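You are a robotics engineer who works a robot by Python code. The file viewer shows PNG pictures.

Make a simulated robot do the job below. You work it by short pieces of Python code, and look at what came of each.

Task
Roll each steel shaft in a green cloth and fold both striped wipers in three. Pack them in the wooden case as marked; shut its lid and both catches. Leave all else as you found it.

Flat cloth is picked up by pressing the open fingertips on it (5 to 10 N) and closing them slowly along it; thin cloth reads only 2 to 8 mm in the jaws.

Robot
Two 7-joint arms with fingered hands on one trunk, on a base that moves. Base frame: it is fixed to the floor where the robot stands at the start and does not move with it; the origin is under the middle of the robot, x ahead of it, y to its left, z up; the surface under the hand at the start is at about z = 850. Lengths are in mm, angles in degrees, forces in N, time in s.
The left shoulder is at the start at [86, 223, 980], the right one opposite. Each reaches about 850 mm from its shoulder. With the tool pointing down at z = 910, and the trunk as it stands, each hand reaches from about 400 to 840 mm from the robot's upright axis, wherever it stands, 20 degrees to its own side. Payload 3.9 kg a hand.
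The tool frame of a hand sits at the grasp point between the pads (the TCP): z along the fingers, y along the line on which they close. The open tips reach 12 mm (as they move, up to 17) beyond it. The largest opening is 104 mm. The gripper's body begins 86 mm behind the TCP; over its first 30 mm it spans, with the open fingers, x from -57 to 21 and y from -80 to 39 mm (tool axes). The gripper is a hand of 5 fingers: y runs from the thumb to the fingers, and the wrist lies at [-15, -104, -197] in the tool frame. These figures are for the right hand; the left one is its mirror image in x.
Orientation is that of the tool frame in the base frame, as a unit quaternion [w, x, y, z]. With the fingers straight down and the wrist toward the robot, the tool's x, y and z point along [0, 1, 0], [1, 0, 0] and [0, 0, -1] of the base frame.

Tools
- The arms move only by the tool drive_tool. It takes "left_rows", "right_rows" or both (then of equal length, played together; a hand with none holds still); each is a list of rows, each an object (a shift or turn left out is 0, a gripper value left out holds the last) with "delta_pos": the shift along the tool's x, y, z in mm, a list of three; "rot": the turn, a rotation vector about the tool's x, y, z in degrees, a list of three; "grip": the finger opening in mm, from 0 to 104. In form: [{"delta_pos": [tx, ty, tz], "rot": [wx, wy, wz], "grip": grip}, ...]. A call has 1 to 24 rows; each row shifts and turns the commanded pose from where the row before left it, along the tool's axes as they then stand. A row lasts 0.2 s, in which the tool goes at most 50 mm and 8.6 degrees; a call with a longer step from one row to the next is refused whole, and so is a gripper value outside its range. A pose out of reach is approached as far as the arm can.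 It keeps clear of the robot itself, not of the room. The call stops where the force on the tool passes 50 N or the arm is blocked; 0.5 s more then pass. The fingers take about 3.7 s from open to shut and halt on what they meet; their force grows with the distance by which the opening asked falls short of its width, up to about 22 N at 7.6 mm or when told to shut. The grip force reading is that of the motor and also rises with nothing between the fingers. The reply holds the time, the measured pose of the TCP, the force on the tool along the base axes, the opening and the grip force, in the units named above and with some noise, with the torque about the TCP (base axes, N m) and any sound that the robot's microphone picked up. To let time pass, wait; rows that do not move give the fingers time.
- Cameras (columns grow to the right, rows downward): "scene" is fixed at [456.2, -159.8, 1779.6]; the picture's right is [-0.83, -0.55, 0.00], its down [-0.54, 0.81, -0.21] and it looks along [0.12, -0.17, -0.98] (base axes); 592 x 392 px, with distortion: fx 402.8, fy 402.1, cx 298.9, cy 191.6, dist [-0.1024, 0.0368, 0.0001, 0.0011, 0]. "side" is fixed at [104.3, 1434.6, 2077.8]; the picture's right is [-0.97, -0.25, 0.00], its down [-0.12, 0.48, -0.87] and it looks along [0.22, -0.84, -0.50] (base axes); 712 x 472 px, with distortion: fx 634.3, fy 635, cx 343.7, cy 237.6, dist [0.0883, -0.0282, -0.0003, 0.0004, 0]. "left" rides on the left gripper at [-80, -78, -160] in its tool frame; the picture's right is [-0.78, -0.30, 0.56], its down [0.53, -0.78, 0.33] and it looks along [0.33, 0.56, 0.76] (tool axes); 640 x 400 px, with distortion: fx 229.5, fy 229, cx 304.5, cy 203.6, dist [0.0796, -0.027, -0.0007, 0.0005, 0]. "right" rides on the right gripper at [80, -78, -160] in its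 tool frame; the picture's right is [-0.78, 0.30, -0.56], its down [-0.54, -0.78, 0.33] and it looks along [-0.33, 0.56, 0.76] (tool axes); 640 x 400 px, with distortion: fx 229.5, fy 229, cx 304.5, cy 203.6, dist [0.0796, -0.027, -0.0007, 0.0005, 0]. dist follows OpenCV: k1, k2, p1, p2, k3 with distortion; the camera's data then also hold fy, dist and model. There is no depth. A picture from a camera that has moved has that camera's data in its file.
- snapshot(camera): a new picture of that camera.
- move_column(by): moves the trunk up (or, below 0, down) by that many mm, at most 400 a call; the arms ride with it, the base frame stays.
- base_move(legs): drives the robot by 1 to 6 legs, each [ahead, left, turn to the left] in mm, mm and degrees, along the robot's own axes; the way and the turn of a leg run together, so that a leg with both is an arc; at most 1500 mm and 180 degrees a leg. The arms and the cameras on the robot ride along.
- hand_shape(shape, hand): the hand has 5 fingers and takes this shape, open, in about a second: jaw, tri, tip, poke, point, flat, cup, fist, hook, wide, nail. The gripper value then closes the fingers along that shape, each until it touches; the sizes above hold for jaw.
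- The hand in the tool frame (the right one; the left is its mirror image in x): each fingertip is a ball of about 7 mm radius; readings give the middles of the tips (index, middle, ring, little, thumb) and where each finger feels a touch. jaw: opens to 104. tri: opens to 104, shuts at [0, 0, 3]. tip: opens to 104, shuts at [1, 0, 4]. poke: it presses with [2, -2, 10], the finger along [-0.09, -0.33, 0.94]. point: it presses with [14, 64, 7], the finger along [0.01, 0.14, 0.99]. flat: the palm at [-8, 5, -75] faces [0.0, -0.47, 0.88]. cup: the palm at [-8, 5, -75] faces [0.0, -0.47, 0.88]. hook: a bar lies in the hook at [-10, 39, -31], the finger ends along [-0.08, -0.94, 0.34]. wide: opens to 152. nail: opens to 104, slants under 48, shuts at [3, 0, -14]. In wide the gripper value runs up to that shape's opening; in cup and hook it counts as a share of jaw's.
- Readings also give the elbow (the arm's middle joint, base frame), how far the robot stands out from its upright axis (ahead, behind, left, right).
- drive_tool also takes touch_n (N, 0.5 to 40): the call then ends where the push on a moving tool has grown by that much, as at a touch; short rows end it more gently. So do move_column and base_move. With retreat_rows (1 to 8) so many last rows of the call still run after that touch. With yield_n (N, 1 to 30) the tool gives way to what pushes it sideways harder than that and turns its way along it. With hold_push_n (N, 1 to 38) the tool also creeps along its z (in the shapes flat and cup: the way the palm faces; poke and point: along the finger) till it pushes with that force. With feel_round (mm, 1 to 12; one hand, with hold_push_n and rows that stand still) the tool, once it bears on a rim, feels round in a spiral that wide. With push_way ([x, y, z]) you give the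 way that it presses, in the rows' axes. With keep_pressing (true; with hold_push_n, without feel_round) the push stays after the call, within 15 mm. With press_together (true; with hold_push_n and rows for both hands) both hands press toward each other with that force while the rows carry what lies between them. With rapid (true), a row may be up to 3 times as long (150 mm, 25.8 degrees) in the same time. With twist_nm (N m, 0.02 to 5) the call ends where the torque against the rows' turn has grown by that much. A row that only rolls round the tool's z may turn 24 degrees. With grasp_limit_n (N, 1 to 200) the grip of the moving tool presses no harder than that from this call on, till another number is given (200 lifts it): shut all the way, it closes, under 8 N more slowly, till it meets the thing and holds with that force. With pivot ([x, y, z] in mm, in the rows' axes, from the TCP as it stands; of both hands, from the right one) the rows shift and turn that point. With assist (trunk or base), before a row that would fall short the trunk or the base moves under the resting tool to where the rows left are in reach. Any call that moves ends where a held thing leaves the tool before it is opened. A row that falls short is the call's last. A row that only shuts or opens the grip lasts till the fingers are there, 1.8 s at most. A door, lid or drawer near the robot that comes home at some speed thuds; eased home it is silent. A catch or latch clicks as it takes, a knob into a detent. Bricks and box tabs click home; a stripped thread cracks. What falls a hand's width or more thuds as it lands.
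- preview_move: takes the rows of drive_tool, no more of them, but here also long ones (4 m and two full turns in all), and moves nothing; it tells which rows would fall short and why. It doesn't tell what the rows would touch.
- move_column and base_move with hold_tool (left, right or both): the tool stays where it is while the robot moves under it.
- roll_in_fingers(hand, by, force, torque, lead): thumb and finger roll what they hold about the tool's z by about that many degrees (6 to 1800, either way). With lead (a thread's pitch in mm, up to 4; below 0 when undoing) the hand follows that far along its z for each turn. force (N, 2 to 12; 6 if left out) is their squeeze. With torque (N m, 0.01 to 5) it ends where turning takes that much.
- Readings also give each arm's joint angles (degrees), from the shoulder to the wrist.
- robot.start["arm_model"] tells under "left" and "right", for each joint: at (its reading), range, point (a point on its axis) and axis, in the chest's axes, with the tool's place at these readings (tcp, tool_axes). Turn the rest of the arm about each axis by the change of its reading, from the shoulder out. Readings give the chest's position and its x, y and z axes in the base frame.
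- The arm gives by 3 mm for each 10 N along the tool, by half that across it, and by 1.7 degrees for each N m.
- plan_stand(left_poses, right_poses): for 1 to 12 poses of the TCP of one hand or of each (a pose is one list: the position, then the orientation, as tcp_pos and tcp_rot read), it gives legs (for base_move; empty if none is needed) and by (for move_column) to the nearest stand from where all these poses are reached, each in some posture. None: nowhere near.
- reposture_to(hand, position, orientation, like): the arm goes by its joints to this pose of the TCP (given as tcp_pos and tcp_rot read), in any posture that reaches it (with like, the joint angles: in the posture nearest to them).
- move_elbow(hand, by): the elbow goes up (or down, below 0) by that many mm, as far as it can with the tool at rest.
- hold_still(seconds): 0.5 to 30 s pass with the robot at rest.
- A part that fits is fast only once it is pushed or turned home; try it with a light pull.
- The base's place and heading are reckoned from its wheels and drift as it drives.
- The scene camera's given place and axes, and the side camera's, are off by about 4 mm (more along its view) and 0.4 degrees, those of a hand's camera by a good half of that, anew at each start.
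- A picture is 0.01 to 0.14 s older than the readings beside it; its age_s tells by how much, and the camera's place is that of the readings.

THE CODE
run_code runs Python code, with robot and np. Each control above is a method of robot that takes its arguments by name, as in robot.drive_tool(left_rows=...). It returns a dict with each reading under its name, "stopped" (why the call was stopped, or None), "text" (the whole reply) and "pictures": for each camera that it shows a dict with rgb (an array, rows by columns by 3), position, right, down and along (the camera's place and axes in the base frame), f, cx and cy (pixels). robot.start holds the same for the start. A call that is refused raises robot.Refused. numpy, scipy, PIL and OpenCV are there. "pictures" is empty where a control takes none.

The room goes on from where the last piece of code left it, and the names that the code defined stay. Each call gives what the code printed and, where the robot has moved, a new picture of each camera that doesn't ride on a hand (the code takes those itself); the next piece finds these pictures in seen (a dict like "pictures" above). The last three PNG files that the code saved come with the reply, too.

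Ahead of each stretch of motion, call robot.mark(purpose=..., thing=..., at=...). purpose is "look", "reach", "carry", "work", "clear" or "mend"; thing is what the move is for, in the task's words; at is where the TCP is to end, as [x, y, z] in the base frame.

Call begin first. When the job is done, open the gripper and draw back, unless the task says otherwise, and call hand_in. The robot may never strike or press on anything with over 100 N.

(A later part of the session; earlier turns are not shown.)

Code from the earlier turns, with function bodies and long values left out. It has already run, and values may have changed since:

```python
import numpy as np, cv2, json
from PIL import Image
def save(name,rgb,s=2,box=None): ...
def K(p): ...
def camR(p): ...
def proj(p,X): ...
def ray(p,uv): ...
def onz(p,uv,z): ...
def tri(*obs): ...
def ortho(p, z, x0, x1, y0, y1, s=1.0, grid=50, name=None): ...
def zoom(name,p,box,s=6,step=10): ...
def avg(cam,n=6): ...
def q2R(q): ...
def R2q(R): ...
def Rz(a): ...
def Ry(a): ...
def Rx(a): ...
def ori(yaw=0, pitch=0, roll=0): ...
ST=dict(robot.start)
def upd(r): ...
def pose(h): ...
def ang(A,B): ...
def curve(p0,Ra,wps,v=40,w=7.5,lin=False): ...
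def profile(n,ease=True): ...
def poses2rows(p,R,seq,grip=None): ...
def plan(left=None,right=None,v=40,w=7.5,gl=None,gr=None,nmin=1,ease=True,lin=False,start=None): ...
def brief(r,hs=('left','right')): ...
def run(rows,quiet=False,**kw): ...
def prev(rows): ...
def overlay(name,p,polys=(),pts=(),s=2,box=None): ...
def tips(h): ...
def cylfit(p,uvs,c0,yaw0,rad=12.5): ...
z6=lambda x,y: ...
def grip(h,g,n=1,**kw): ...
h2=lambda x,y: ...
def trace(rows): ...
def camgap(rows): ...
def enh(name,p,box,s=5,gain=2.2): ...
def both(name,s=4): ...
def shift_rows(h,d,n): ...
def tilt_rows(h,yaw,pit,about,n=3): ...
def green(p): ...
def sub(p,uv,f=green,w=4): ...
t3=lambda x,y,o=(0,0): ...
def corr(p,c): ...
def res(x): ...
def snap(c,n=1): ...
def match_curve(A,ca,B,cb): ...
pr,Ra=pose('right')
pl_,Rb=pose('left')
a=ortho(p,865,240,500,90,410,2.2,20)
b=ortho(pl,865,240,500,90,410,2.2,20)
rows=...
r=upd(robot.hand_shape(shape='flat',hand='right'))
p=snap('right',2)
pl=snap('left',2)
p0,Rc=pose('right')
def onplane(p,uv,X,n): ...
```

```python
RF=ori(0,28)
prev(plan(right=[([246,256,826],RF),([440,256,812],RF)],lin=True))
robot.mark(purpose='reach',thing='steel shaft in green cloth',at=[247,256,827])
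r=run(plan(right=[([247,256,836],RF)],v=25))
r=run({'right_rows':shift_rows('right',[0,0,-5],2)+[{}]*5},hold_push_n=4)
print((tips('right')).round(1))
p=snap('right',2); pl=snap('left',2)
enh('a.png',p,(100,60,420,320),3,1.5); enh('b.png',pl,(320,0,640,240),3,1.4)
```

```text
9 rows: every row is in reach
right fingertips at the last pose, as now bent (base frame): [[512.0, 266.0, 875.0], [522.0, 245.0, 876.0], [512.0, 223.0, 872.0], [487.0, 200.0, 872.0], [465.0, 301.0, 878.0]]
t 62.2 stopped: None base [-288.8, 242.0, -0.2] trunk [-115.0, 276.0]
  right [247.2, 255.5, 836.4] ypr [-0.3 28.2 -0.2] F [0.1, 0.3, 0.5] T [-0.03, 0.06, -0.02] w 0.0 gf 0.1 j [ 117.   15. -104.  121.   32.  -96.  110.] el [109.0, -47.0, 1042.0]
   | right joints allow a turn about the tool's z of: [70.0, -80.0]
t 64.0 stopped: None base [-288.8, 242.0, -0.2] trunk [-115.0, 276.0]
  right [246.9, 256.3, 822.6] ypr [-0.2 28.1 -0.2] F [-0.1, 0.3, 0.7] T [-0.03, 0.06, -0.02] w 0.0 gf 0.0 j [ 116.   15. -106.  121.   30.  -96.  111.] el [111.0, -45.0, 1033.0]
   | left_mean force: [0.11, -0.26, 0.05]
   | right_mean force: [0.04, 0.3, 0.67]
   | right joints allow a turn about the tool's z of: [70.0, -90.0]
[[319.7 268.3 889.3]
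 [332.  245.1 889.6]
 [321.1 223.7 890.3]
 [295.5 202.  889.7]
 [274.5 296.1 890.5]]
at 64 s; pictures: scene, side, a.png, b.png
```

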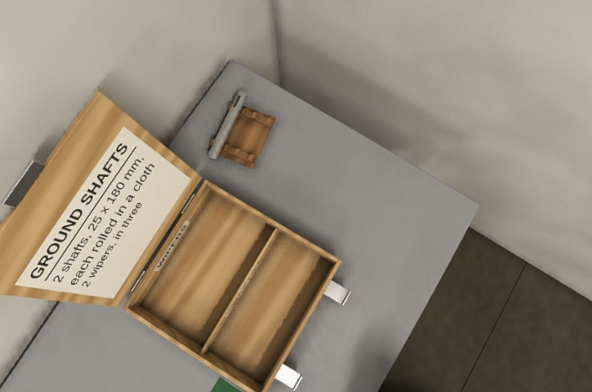

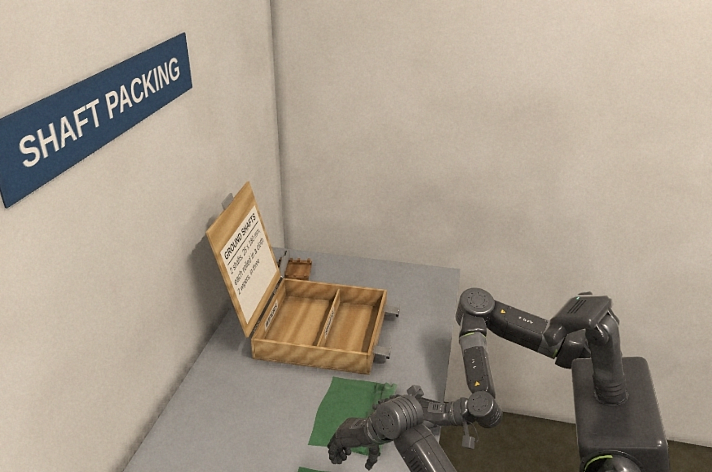

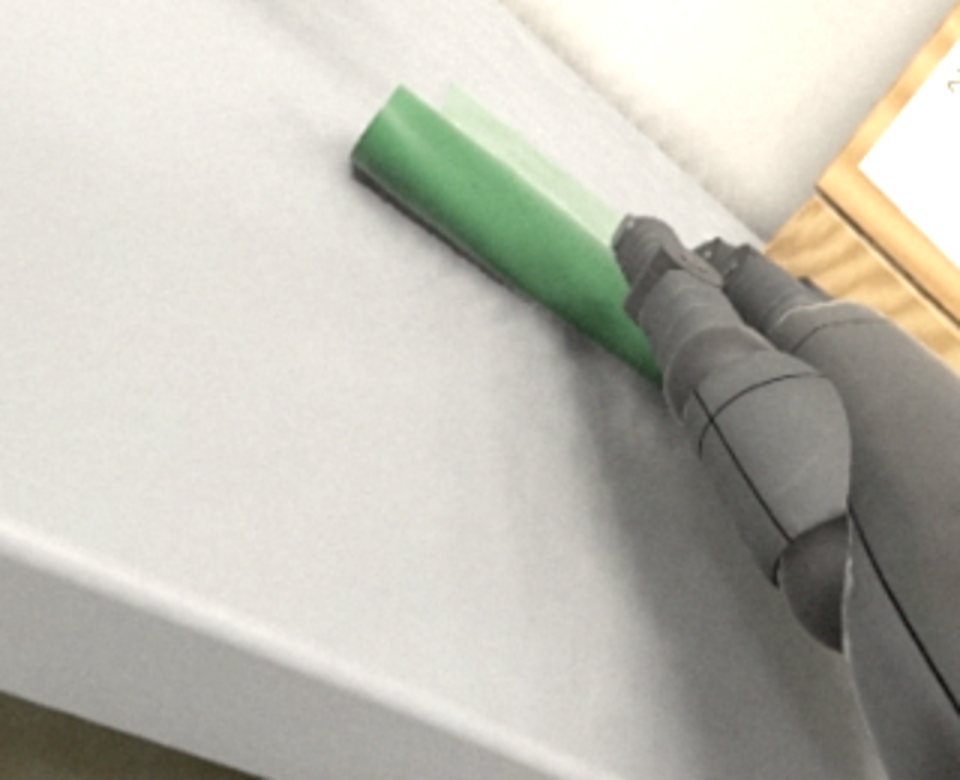

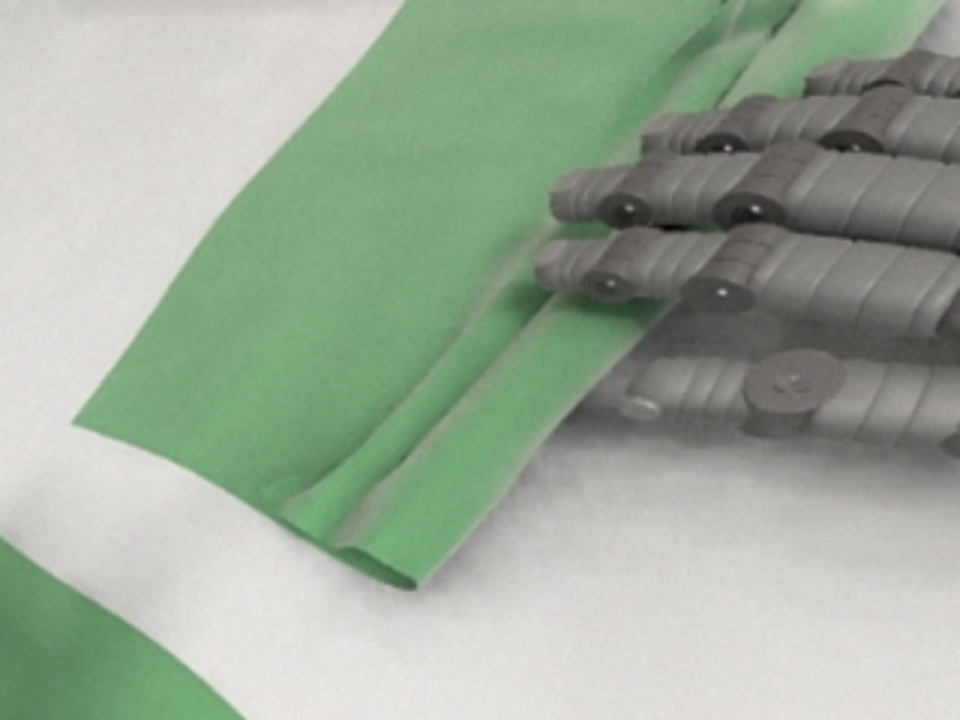

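```python
r=run({'right_rows':shift_rows('right',[0,0,-3],1)+[{}]*4},hold_push_n=4)
robot.mark(purpose='work',thing='steel shaft in green cloth',at=[357,256,820])
r=run({'right_rows':shift_rows('right',[3,0,0],1)+shift_rows('right',[105,0,0],15)+shift_rows('right',[2,0,0],1)},hold_push_n=4)
print((tips('right')).round(1))
p=snap('right',2); pl=snap('left',2)
enh('a.png',p,(100,60,420,320),3,1.5); enh('b.png',pl,(320,0,640,240),3,1.4)
ortho(pl,865,240,520,90,410,2.5,20,'c.png');
```

```text
t 65.3 stopped: None base [-288.8, 242.0, -0.2] trunk [-115.0, 276.0]
  right [246.6, 256.0, 813.9] ypr [-0.3 28.2 -0.2] F [0.6, 1.0, 1.1] T [-0.08, 0.07, -0.11] w 0.0 gf 0.1 j [ 115.   15. -106.  121.   29.  -96.  111.] el [112.0, -44.0, 1027.0]
   | left_mean force: [0.1, -0.26, 0.06]
   | right_mean force: [0.43, 0.52, 0.74]
   | right joints allow a turn about the tool's z of: [70.0, -90.0]
t 69.3 stopped: None base [-288.8, 242.0, -0.2] trunk [-115.0, 276.0]
  right [357.7, 255.4, 817.7] ypr [-0.5 28.3  0.3] F [-0.1, -0.3, 4.8] T [0.16, 0.0, -0.1] w 0.0 gf 0.0 j [ 112.   16. -104.  100.   27.  -78.  100.] el [113.0, -49.0, 1013.0]
   | right joints allow a turn about the tool's z of: [110.0, -70.0]
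[[430.  266.7 884.1]
 [442.5 243.6 885. ]
 [431.6 222.2 885.4]
 [407.2 199.1 886.7]
 [385.9 294.8 885. ]]
at 70 s; pictures: scene, side, a.png, b.png, c.png
```

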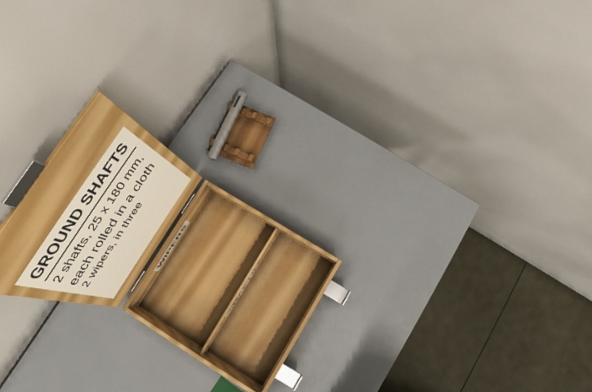

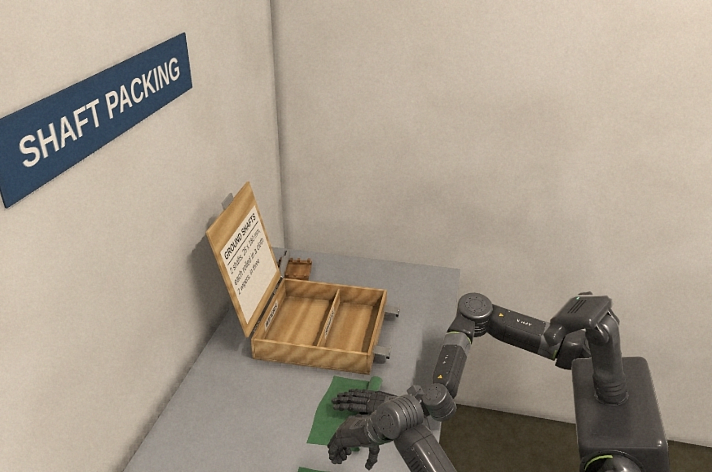

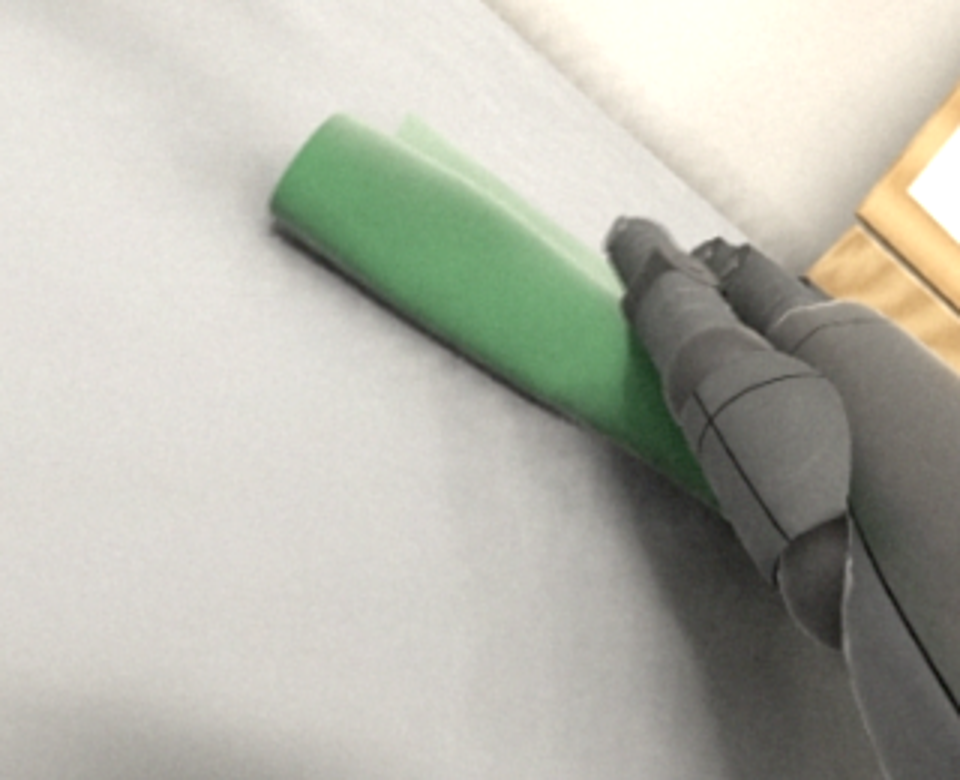

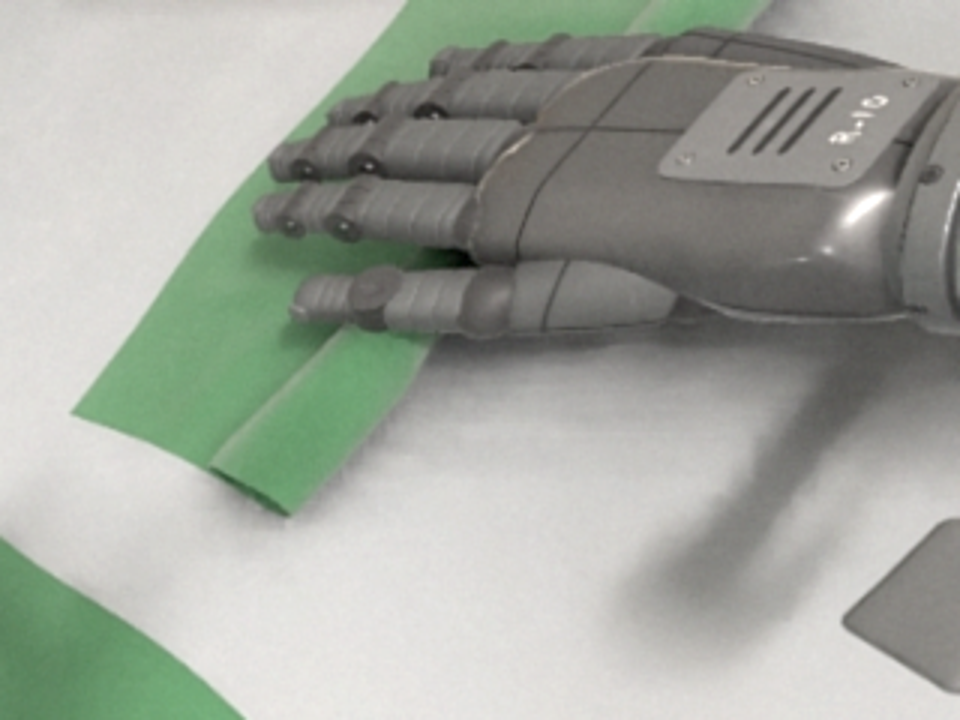

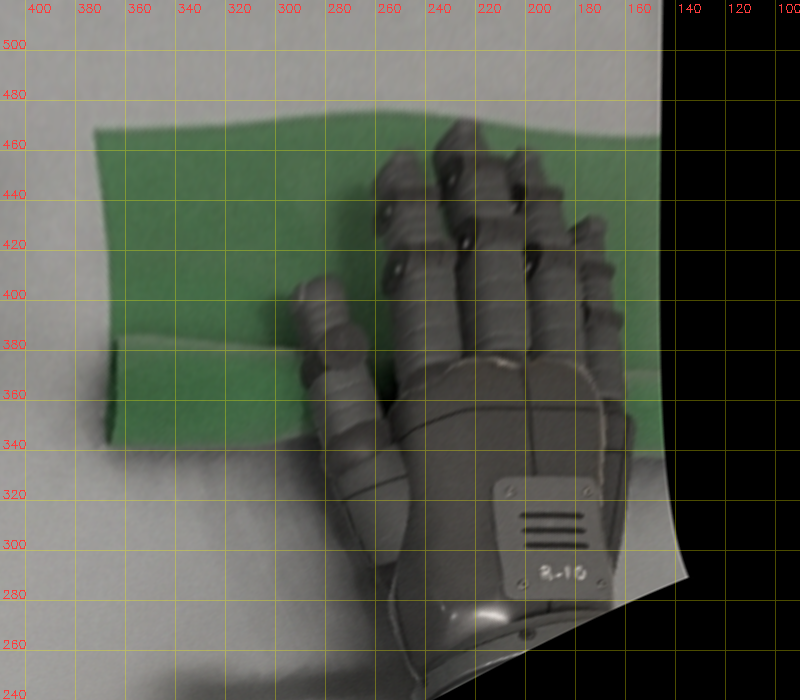

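```python
robot.mark(purpose='work',thing='steel shaft in green cloth',at=[437,255,819])
r=run({'right_rows':shift_rows('right',[4,0,0],1)+shift_rows('right',[72,0,0],9)+shift_rows('right',[3,0,0],1)},hold_push_n=4)
p=snap('right',2); pl=snap('left',2)
enh('a.png',p,(60,60,420,320),3,1.5); enh('b.png',pl,(320,0,640,240),3,1.4)
ortho(pl,865,240,520,90,410,2.5,20,'c.png');
```

```text
t 73.2 stopped: None base [-288.8, 242.0, -0.2] trunk [-115.0, 276.0]
  right [436.1, 254.6, 818.5] ypr [-0.4 27.8  0.1] F [0.0, -0.8, 5.1] T [0.16, 0.16, 0.0] w 0.0 gf 0.0 j [ 110.   12. -102.   81.   28.  -66.   91.] el [118.0, -29.0, 1000.0]
   | right joints allow a turn about the tool's z of: [80.0, -50.0]
at 73 s; pictures: scene, side, a.png, b.png, c.png
```

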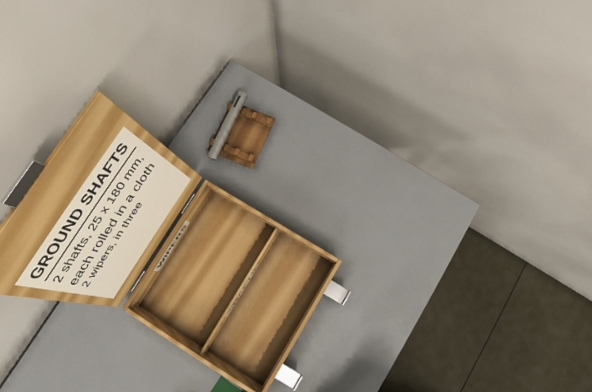

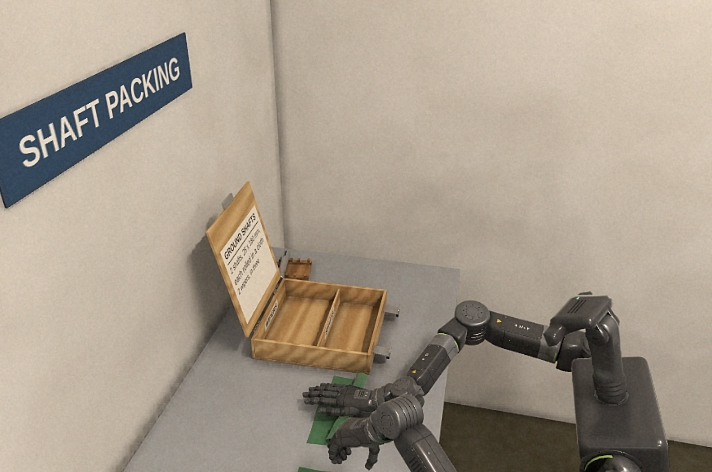

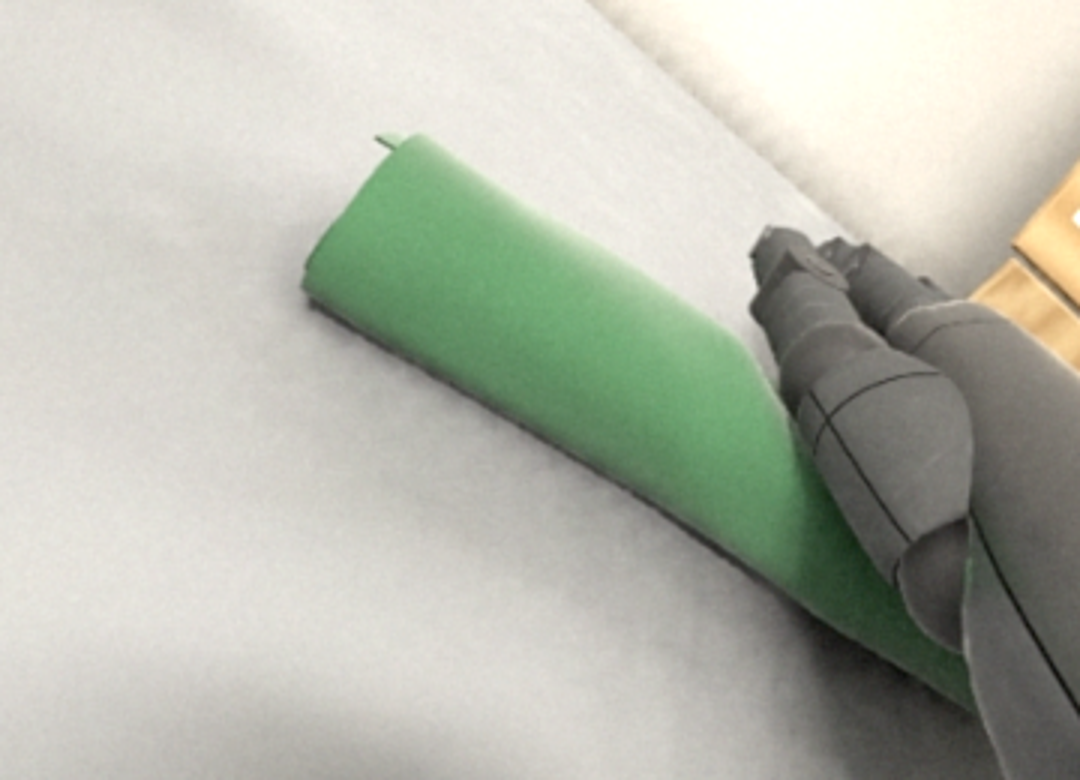

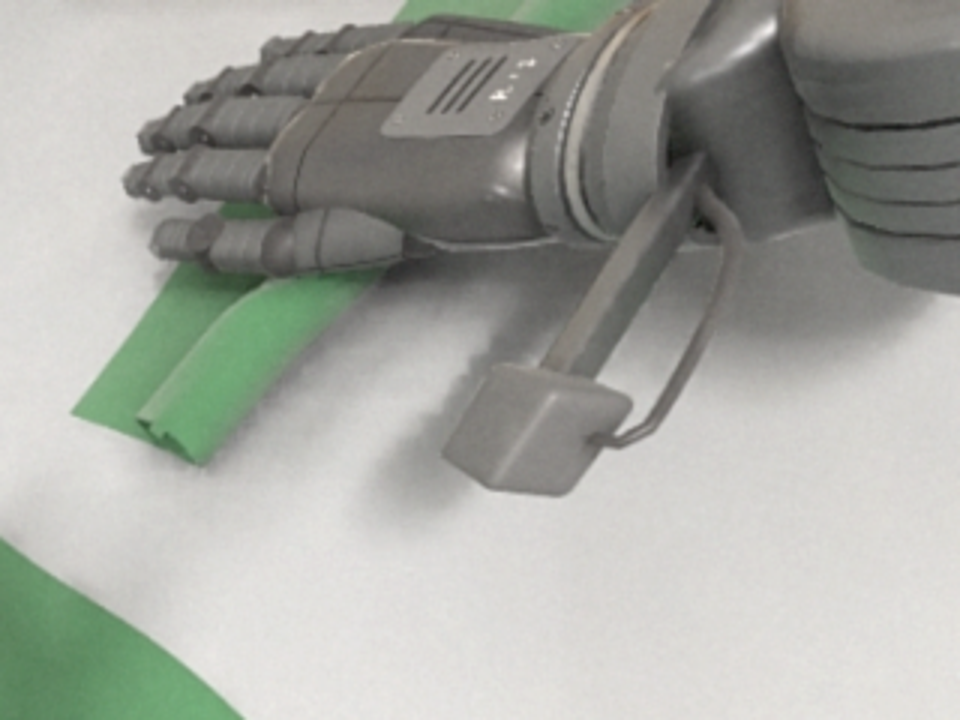

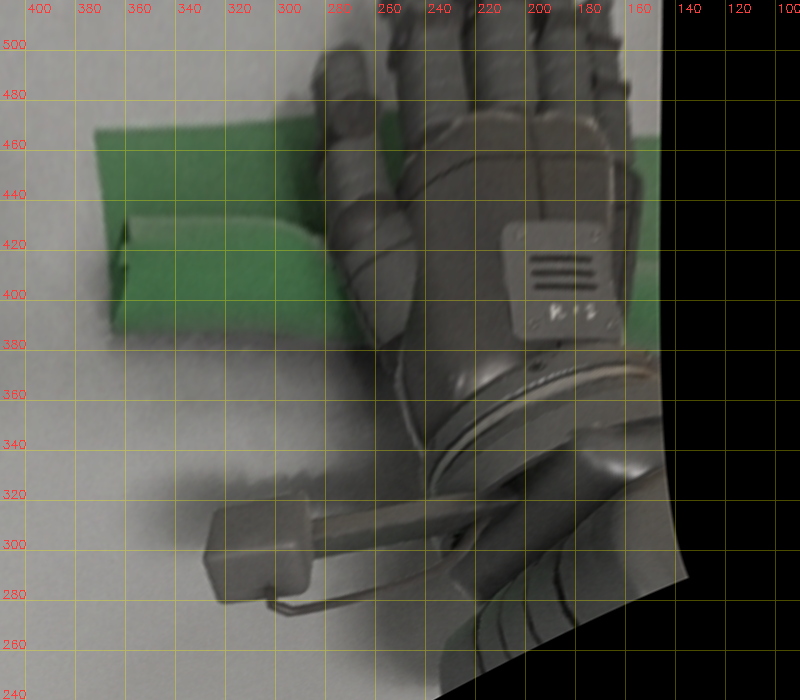

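```python
robot.mark(purpose='work',thing='steel shaft in green cloth',at=[490,250,820])
p0,Rc=pose('right'); RF2=ori(-2,28)
r=run(plan(right=[(p0+[0,0,14],Rc),(p0+[-25,0,25],Rc),([360,251,843],RF2),([342,250,835],RF2),([341,250,824],RF2)],v=22))
pl=snap('left',2); ortho(pl,865,240,520,90,410,2.5,20,'a.png')
r=run({'right_rows':shift_rows('right',[0,0,-4],1)+[{}]*3},hold_push_n=4)
pl=snap('left',2); ortho(pl,865,240,520,90,410,2.5,20,'b.png');
```

```text
t 75.2 stopped: None base [-288.8, 242.0, -0.2] trunk [-116.0, 276.0]
  right [340.7, 250.6, 821.9] ypr [-1.7 28.4 -0.3] F [0.0, 0.7, 0.5] T [-0.06, 0.05, -0.08] w 0.0 gf 0.1 j [ 112.   16. -103.  104.   27.  -84.  100.] el [113.0, -53.0, 1010.0]
   | right joints allow a turn about the tool's z of: [100.0, -70.0]
t 76.2 stopped: None base [-288.8, 242.0, -0.2] trunk [-116.0, 276.0]
  right [340.8, 250.6, 814.3] ypr [-1.7 28.4 -0.3] F [0.2, 0.4, 1.5] T [-0.03, 0.07, -0.06] w 0.0 gf 0.1 j [ 111.   16. -103.  104.   26.  -83.  101.] el [113.0, -53.0, 1005.0]
   | left_mean force: [-0.02, -0.47, -0.04]
   | right_mean force: [0.15, 0.33, 1.03]
   | right joints allow a turn about the tool's z of: [100.0, -70.0]
at 76 s; pictures: scene, side, a.png, b.png
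```

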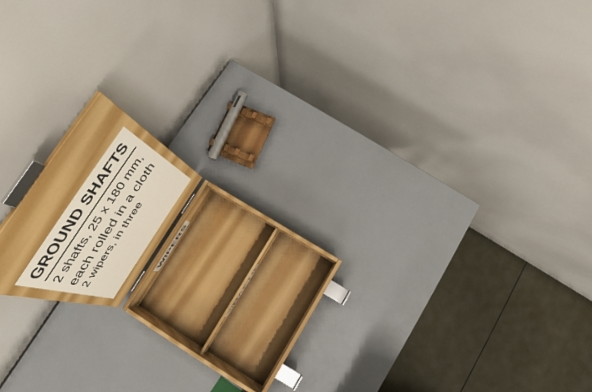

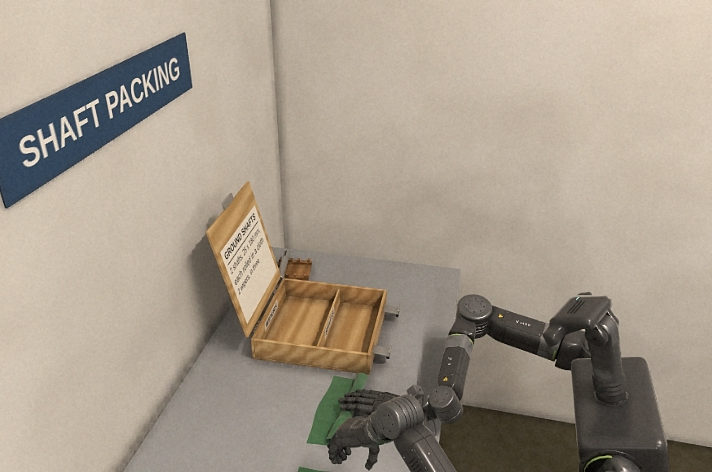

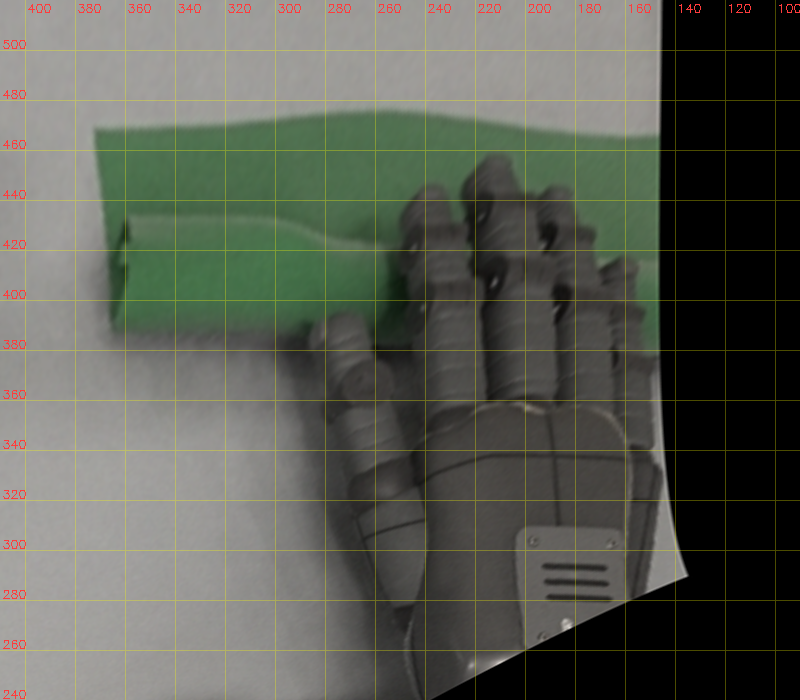

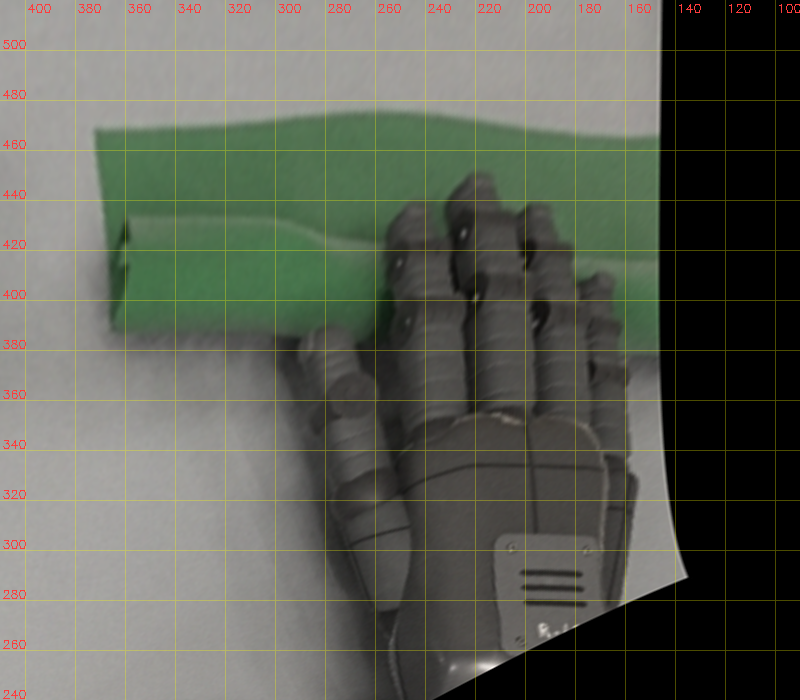

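```python
print(tips('right').round(1))
r=run({'right_rows':shift_rows('right',[4,0,1],1)+shift_rows('right',[16,0,2],2)+shift_rows('right',[96,0,0],12)+shift_rows('right',[4,0,0],1)},hold_push_n=3.5)
p=snap('right',2); pl=snap('left',2)
enh('a.png',p,(60,60,420,320),3,1.5); enh('b.png',pl,(280,0,600,240),3,1.4)
ortho(pl,865,300,560,90,410,2.5,20,'c.png');
```

```text
[[414.  259.6 881.5]
 [425.2 237.2 881.8]
 [413.7 216.2 882.4]
 [388.7 193.7 883.9]
 [369.7 290.2 882.8]]
t 79.9 stopped: None base [-288.8, 242.0, -0.1] trunk [-116.0, 276.0]
  right [460.6, 250.8, 818.0] ypr [-1.9 28.4  0.1] F [0.0, -0.1, 4.6] T [0.12, 0.06, -0.06] w 0.0 gf 0.2 j [ 107.   10. -100.   74.   27.  -64.   88.] el [120.0, -19.0, 987.0]
   | right joints allow a turn about the tool's z of: [70.0, -50.0]
at 80 s; pictures: scene, side, a.png, b.png, c.png
```

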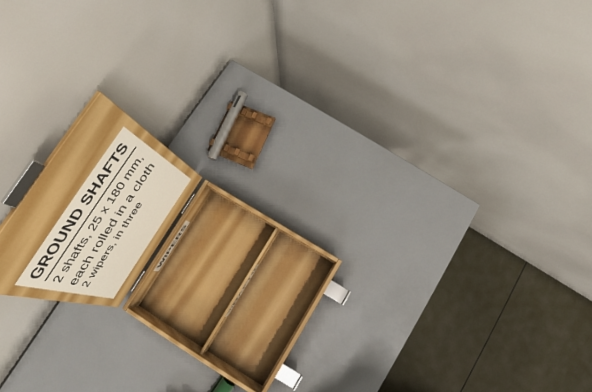

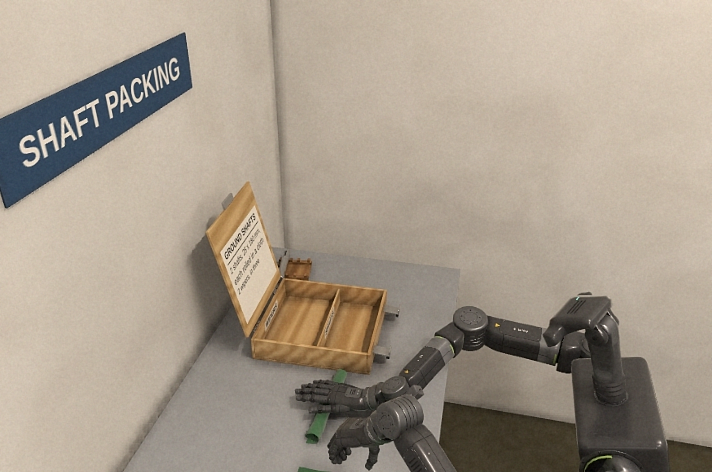

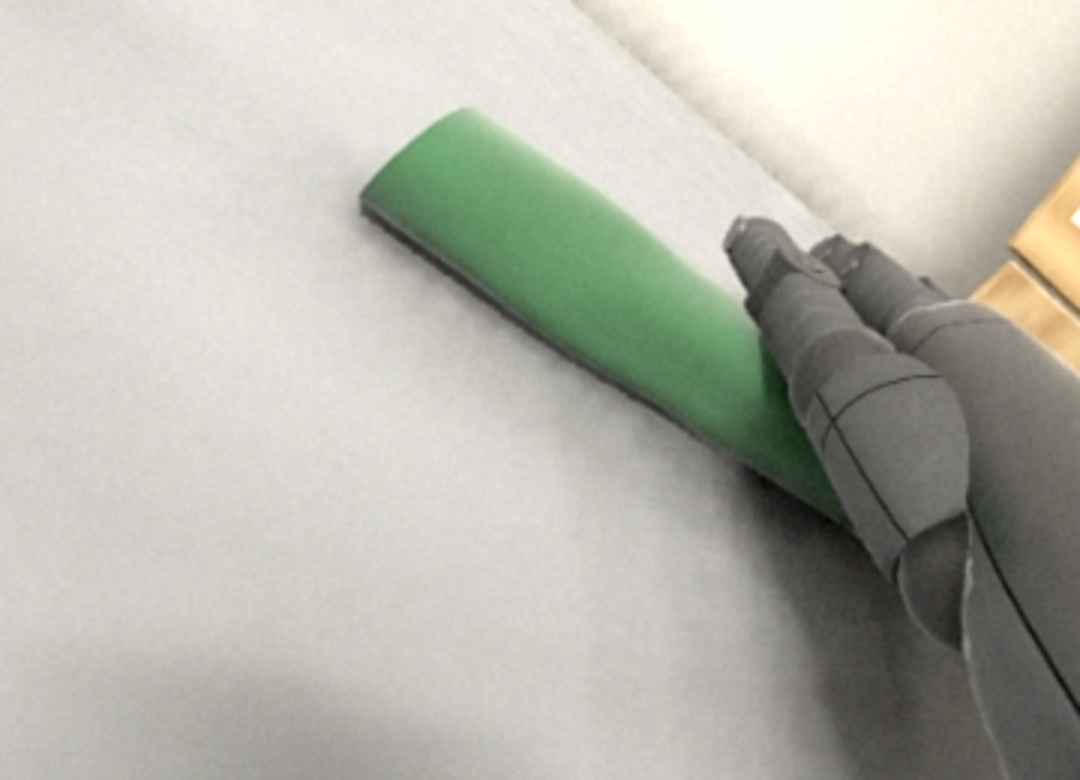

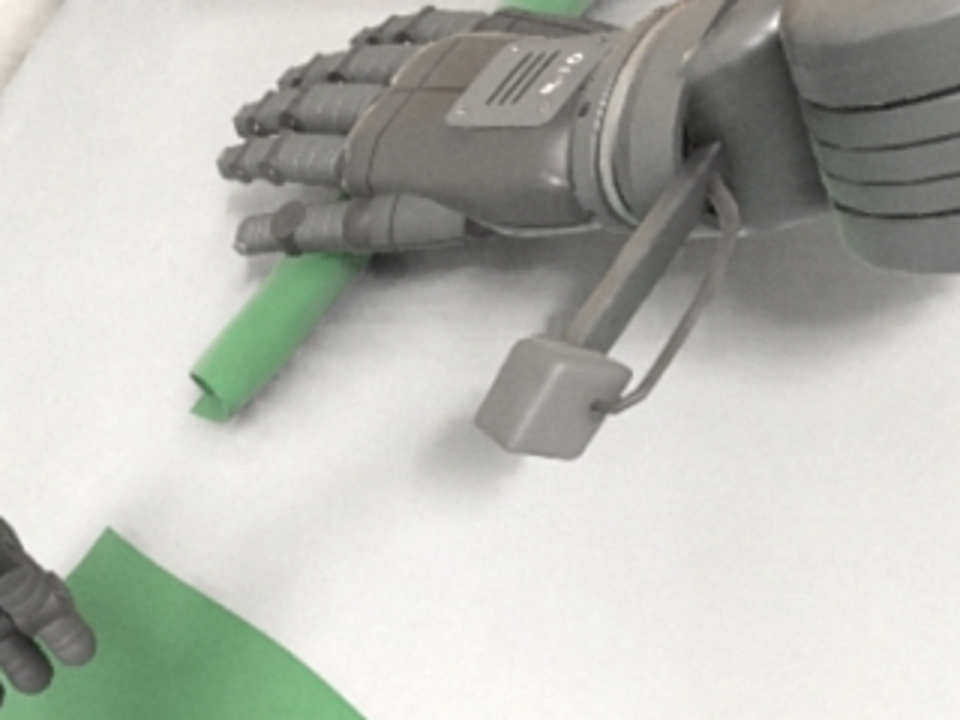

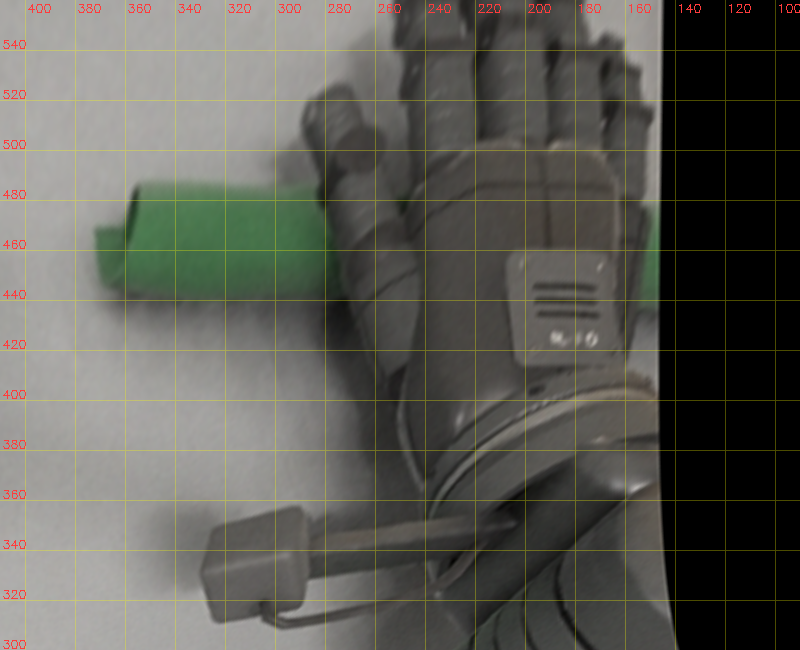

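```python
r=run({'right_rows':shift_rows('right',[4,0,0],1)+shift_rows('right',[24,0,0],4)+shift_rows('right',[3,0,0],1)},hold_push_n=3.5)
robot.mark(purpose='clear',thing='steel shaft in green cloth',at=[420,215,935])
p0,Rc=pose('right')
r=run(plan(right=[(p0+[0,0,25],Rc),([470,240,890],ori(0,26)),([400,180,990],ori(5,15))],v=30))
p=snap('right',2); pl=snap('left',2)
enh('a.png',p,(60,60,420,320),3,1.5); enh('b.png',pl,(280,0,600,240),3,1.4)
ortho(pl,868,300,560,90,410,2.5,20,'c.png');
```

```text
t 81.5 stopped: None base [-288.8, 241.9, -0.2] trunk [-116.0, 276.0]
  right [491.5, 250.3, 818.4] ypr [-1.8 28.4  0. ] F [-1.3, -1.2, 4.5] T [0.17, 0.02, 0.01] w 0.0 gf 0.0 j [106.   7. -99.  64.  29. -58.  84.] el [122.0, -0.0, 982.0]
   | right joints allow a turn about the tool's z of: [50.0, -40.0]
t 83.7 stopped: None base [-288.9, 242.0, -0.2] trunk [-115.0, 276.0]
  right [399.7, 181.3, 988.6] ypr [ 5.2 14.9 -0.5] F [0.3, 0.6, 0.3] T [-0.07, 0.06, -0.05] w 0.0 gf 0.1 j [124.  24. -87.  82.  63. -73.  57.] el [85.0, -93.0, 1081.0]
   | right joints allow a turn about the tool's z of: [90.0, -90.0]
at 84 s; pictures: scene, side, a.png, b.png, c.png
```

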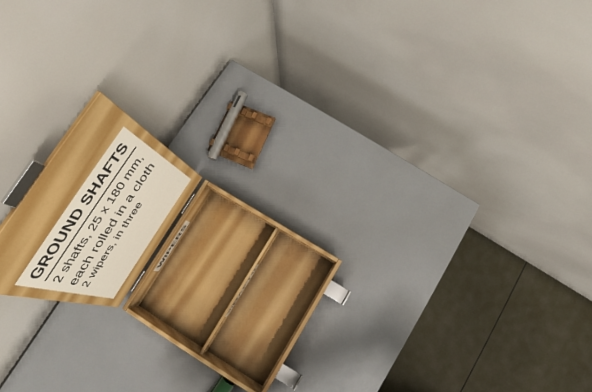

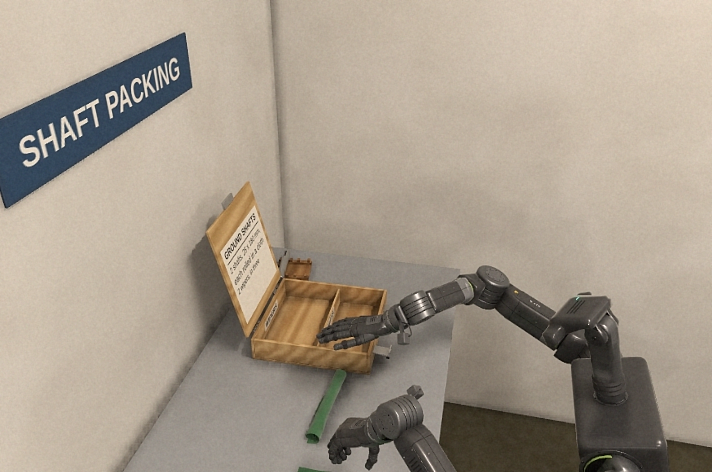

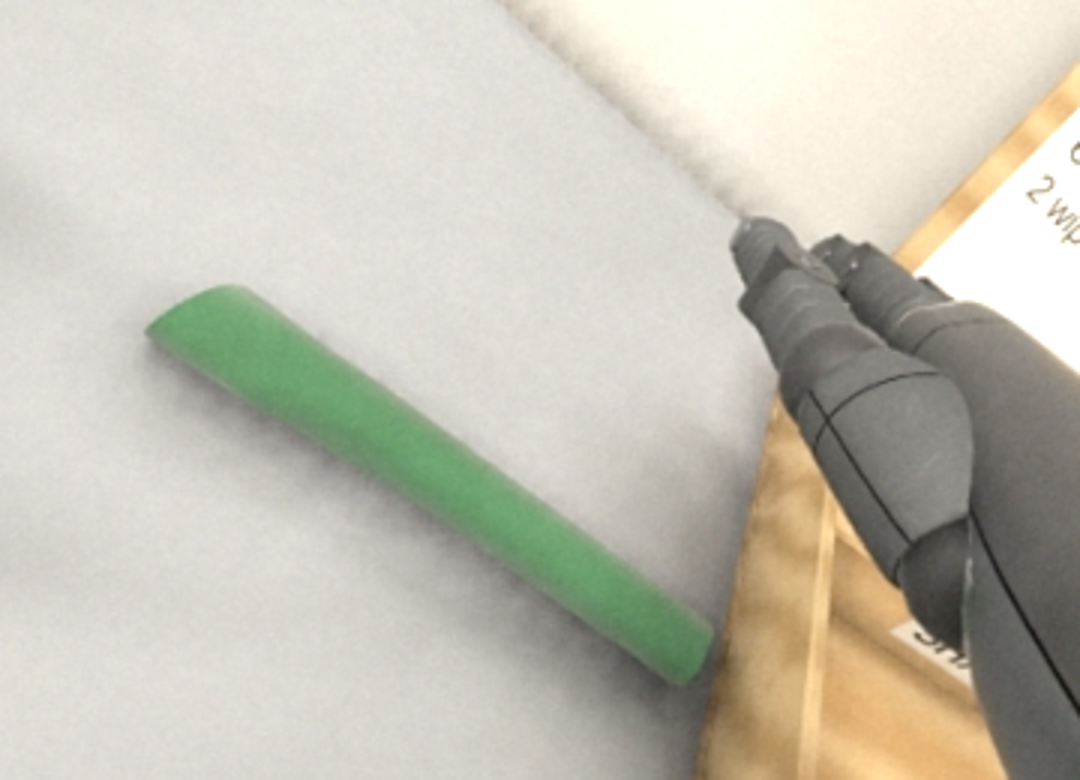

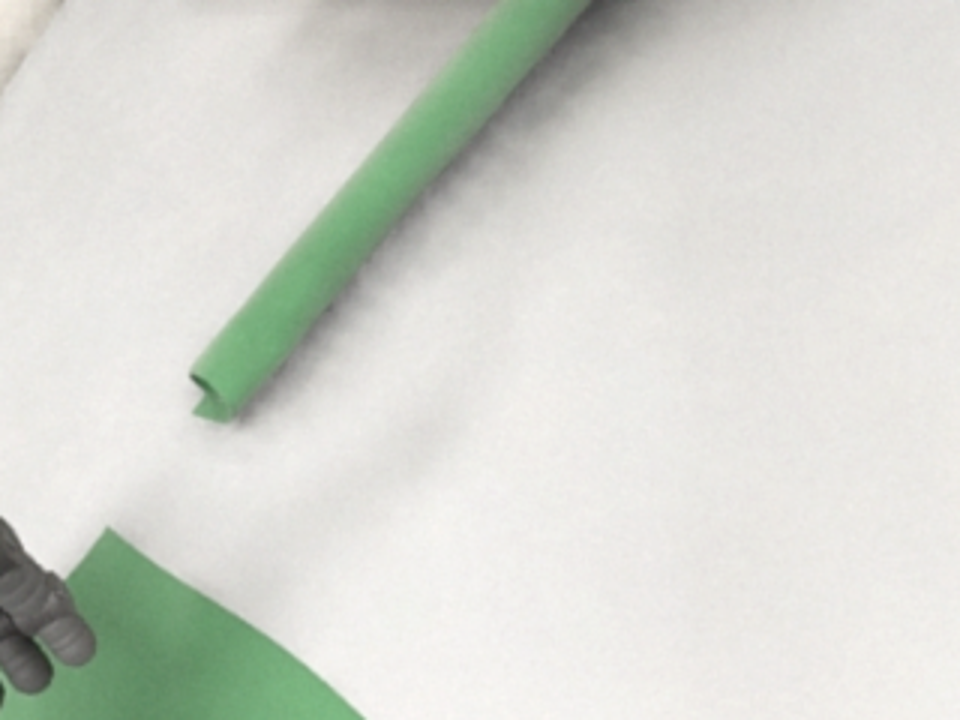

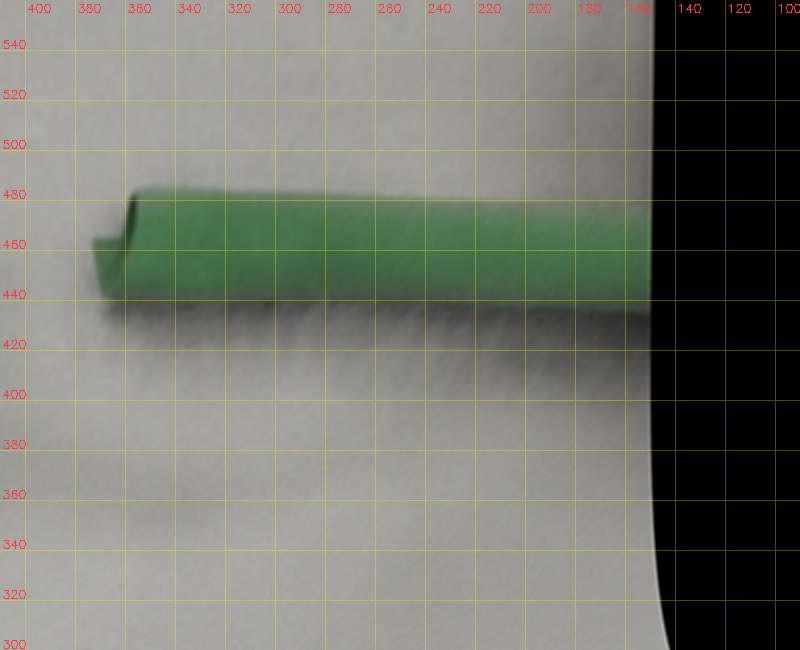

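```python
robot.mark(purpose='reach',thing='steel shaft',at=[785,-359,945])
r=upd(robot.hand_shape(shape='jaw',hand='right'))
r=run(plan(right=[([365,-70,990],ori(12,10))],v=40,gr=44),grasp_limit_n=200)
r=upd(robot.base_move(legs=[[275,-285,0]])); brief(r)
p=snap('right',3); Pc=p
sh2=np.array([791.7,-360,883.]); ax=np.array([-.207,.978,0])
overlay('a.png',p,[[sh2+90*ax,sh2-90*ax]],s=2);
```

```text
t 87.8 stopped: None base [-288.8, 242.0, -0.2] trunk [-115.0, 276.0]
  right [364.2, -69.5, 989.8] ypr [11.7 10.   0.2] F [-0.3, 0.0, 0.2] T [-0.01, -0.03, -0.01] w 43.0 gf 0.0 j [122.  56. -81.  85.  83. -69.  20.] el [-16.0, -240.0, 1045.0]
   | right joints allow a turn about the tool's z of: [130.0, -80.0]
t 90.6 stopped: None base [-23.5, -38.4, -0.1] trunk [-117.0, 274.0]
  left [590.8, 206.2, 975.1] ypr [-20.2   0.2   0.1] F [0.2, 0.0, 0.1] T [0.01, 0.02, 0.01] w 41.4 gf 0.0 j [ 120.   51.  -77.   90.  -93.   80. -160.] el [278.0, 426.0, 1044.0]
  right [633.8, -353.2, 988.8] ypr [11.5 10.   0.2] F [-0.1, 0.2, 0.6] T [-0.05, 0.04, -0.02] w 43.0 gf 0.1 j [122.  56. -81.  85.  83. -69.  20.] el [253.0, -522.0, 1045.0]
at 91 s; pictures: scene, side, a.png
```

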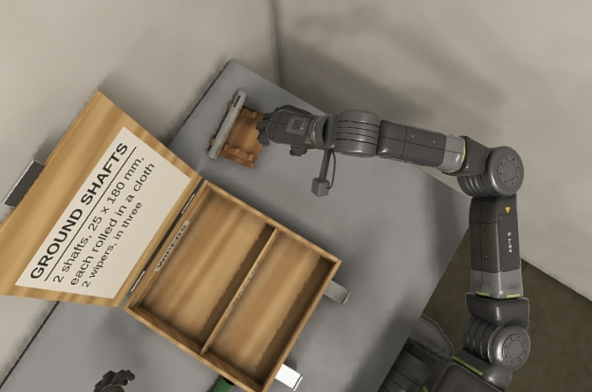

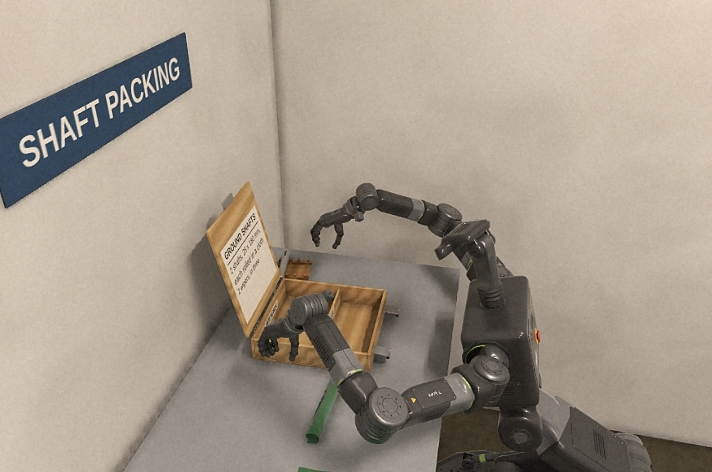

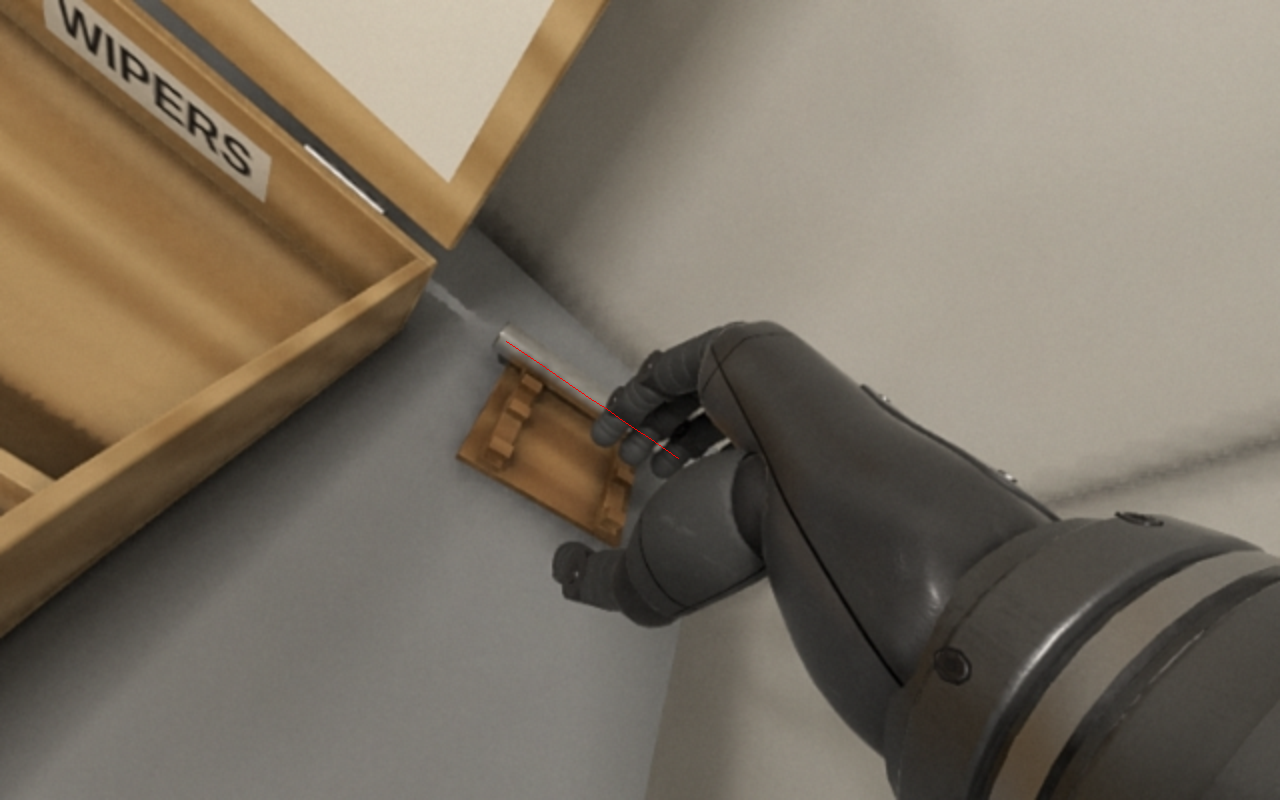

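```python
d1=onz(Pc,h2(457,455),857.3)-np.array([685.4,-309.4,857.3]); d2=onz(Pc,h2(436,262),923.8)-np.array([741.5,-219.7,923.8]); d3=onz(Pc,h2(500,337),883)-np.array([773.1,-272.3,883])
print(d1.round(1),d2.round(1),d3.round(1))
d=(d1+d3)/2
g2=sh2+d+[0,0,-3]+2*ax
print(g2)
rows=plan(right=[(g2+[-22,-3,55],ori(12,13)),(g2,ori(12,13))],v=28)
prev(rows)
```

```text
[1.8 6.9 0. ] [0.4 6.2 0. ] [-0.9  5.2  0. ]
[ 791.78300462 -351.98467983  880.        ]
10 rows: every row is in reach
right fingertips at the last pose, as now bent (base frame): [[819.0, -340.0, 882.0], [822.0, -356.0, 882.0], [826.0, -372.0, 886.0], [828.0, -387.0, 899.0], [764.0, -358.0, 870.0]]
at 91 s; pictures: scene, side
```

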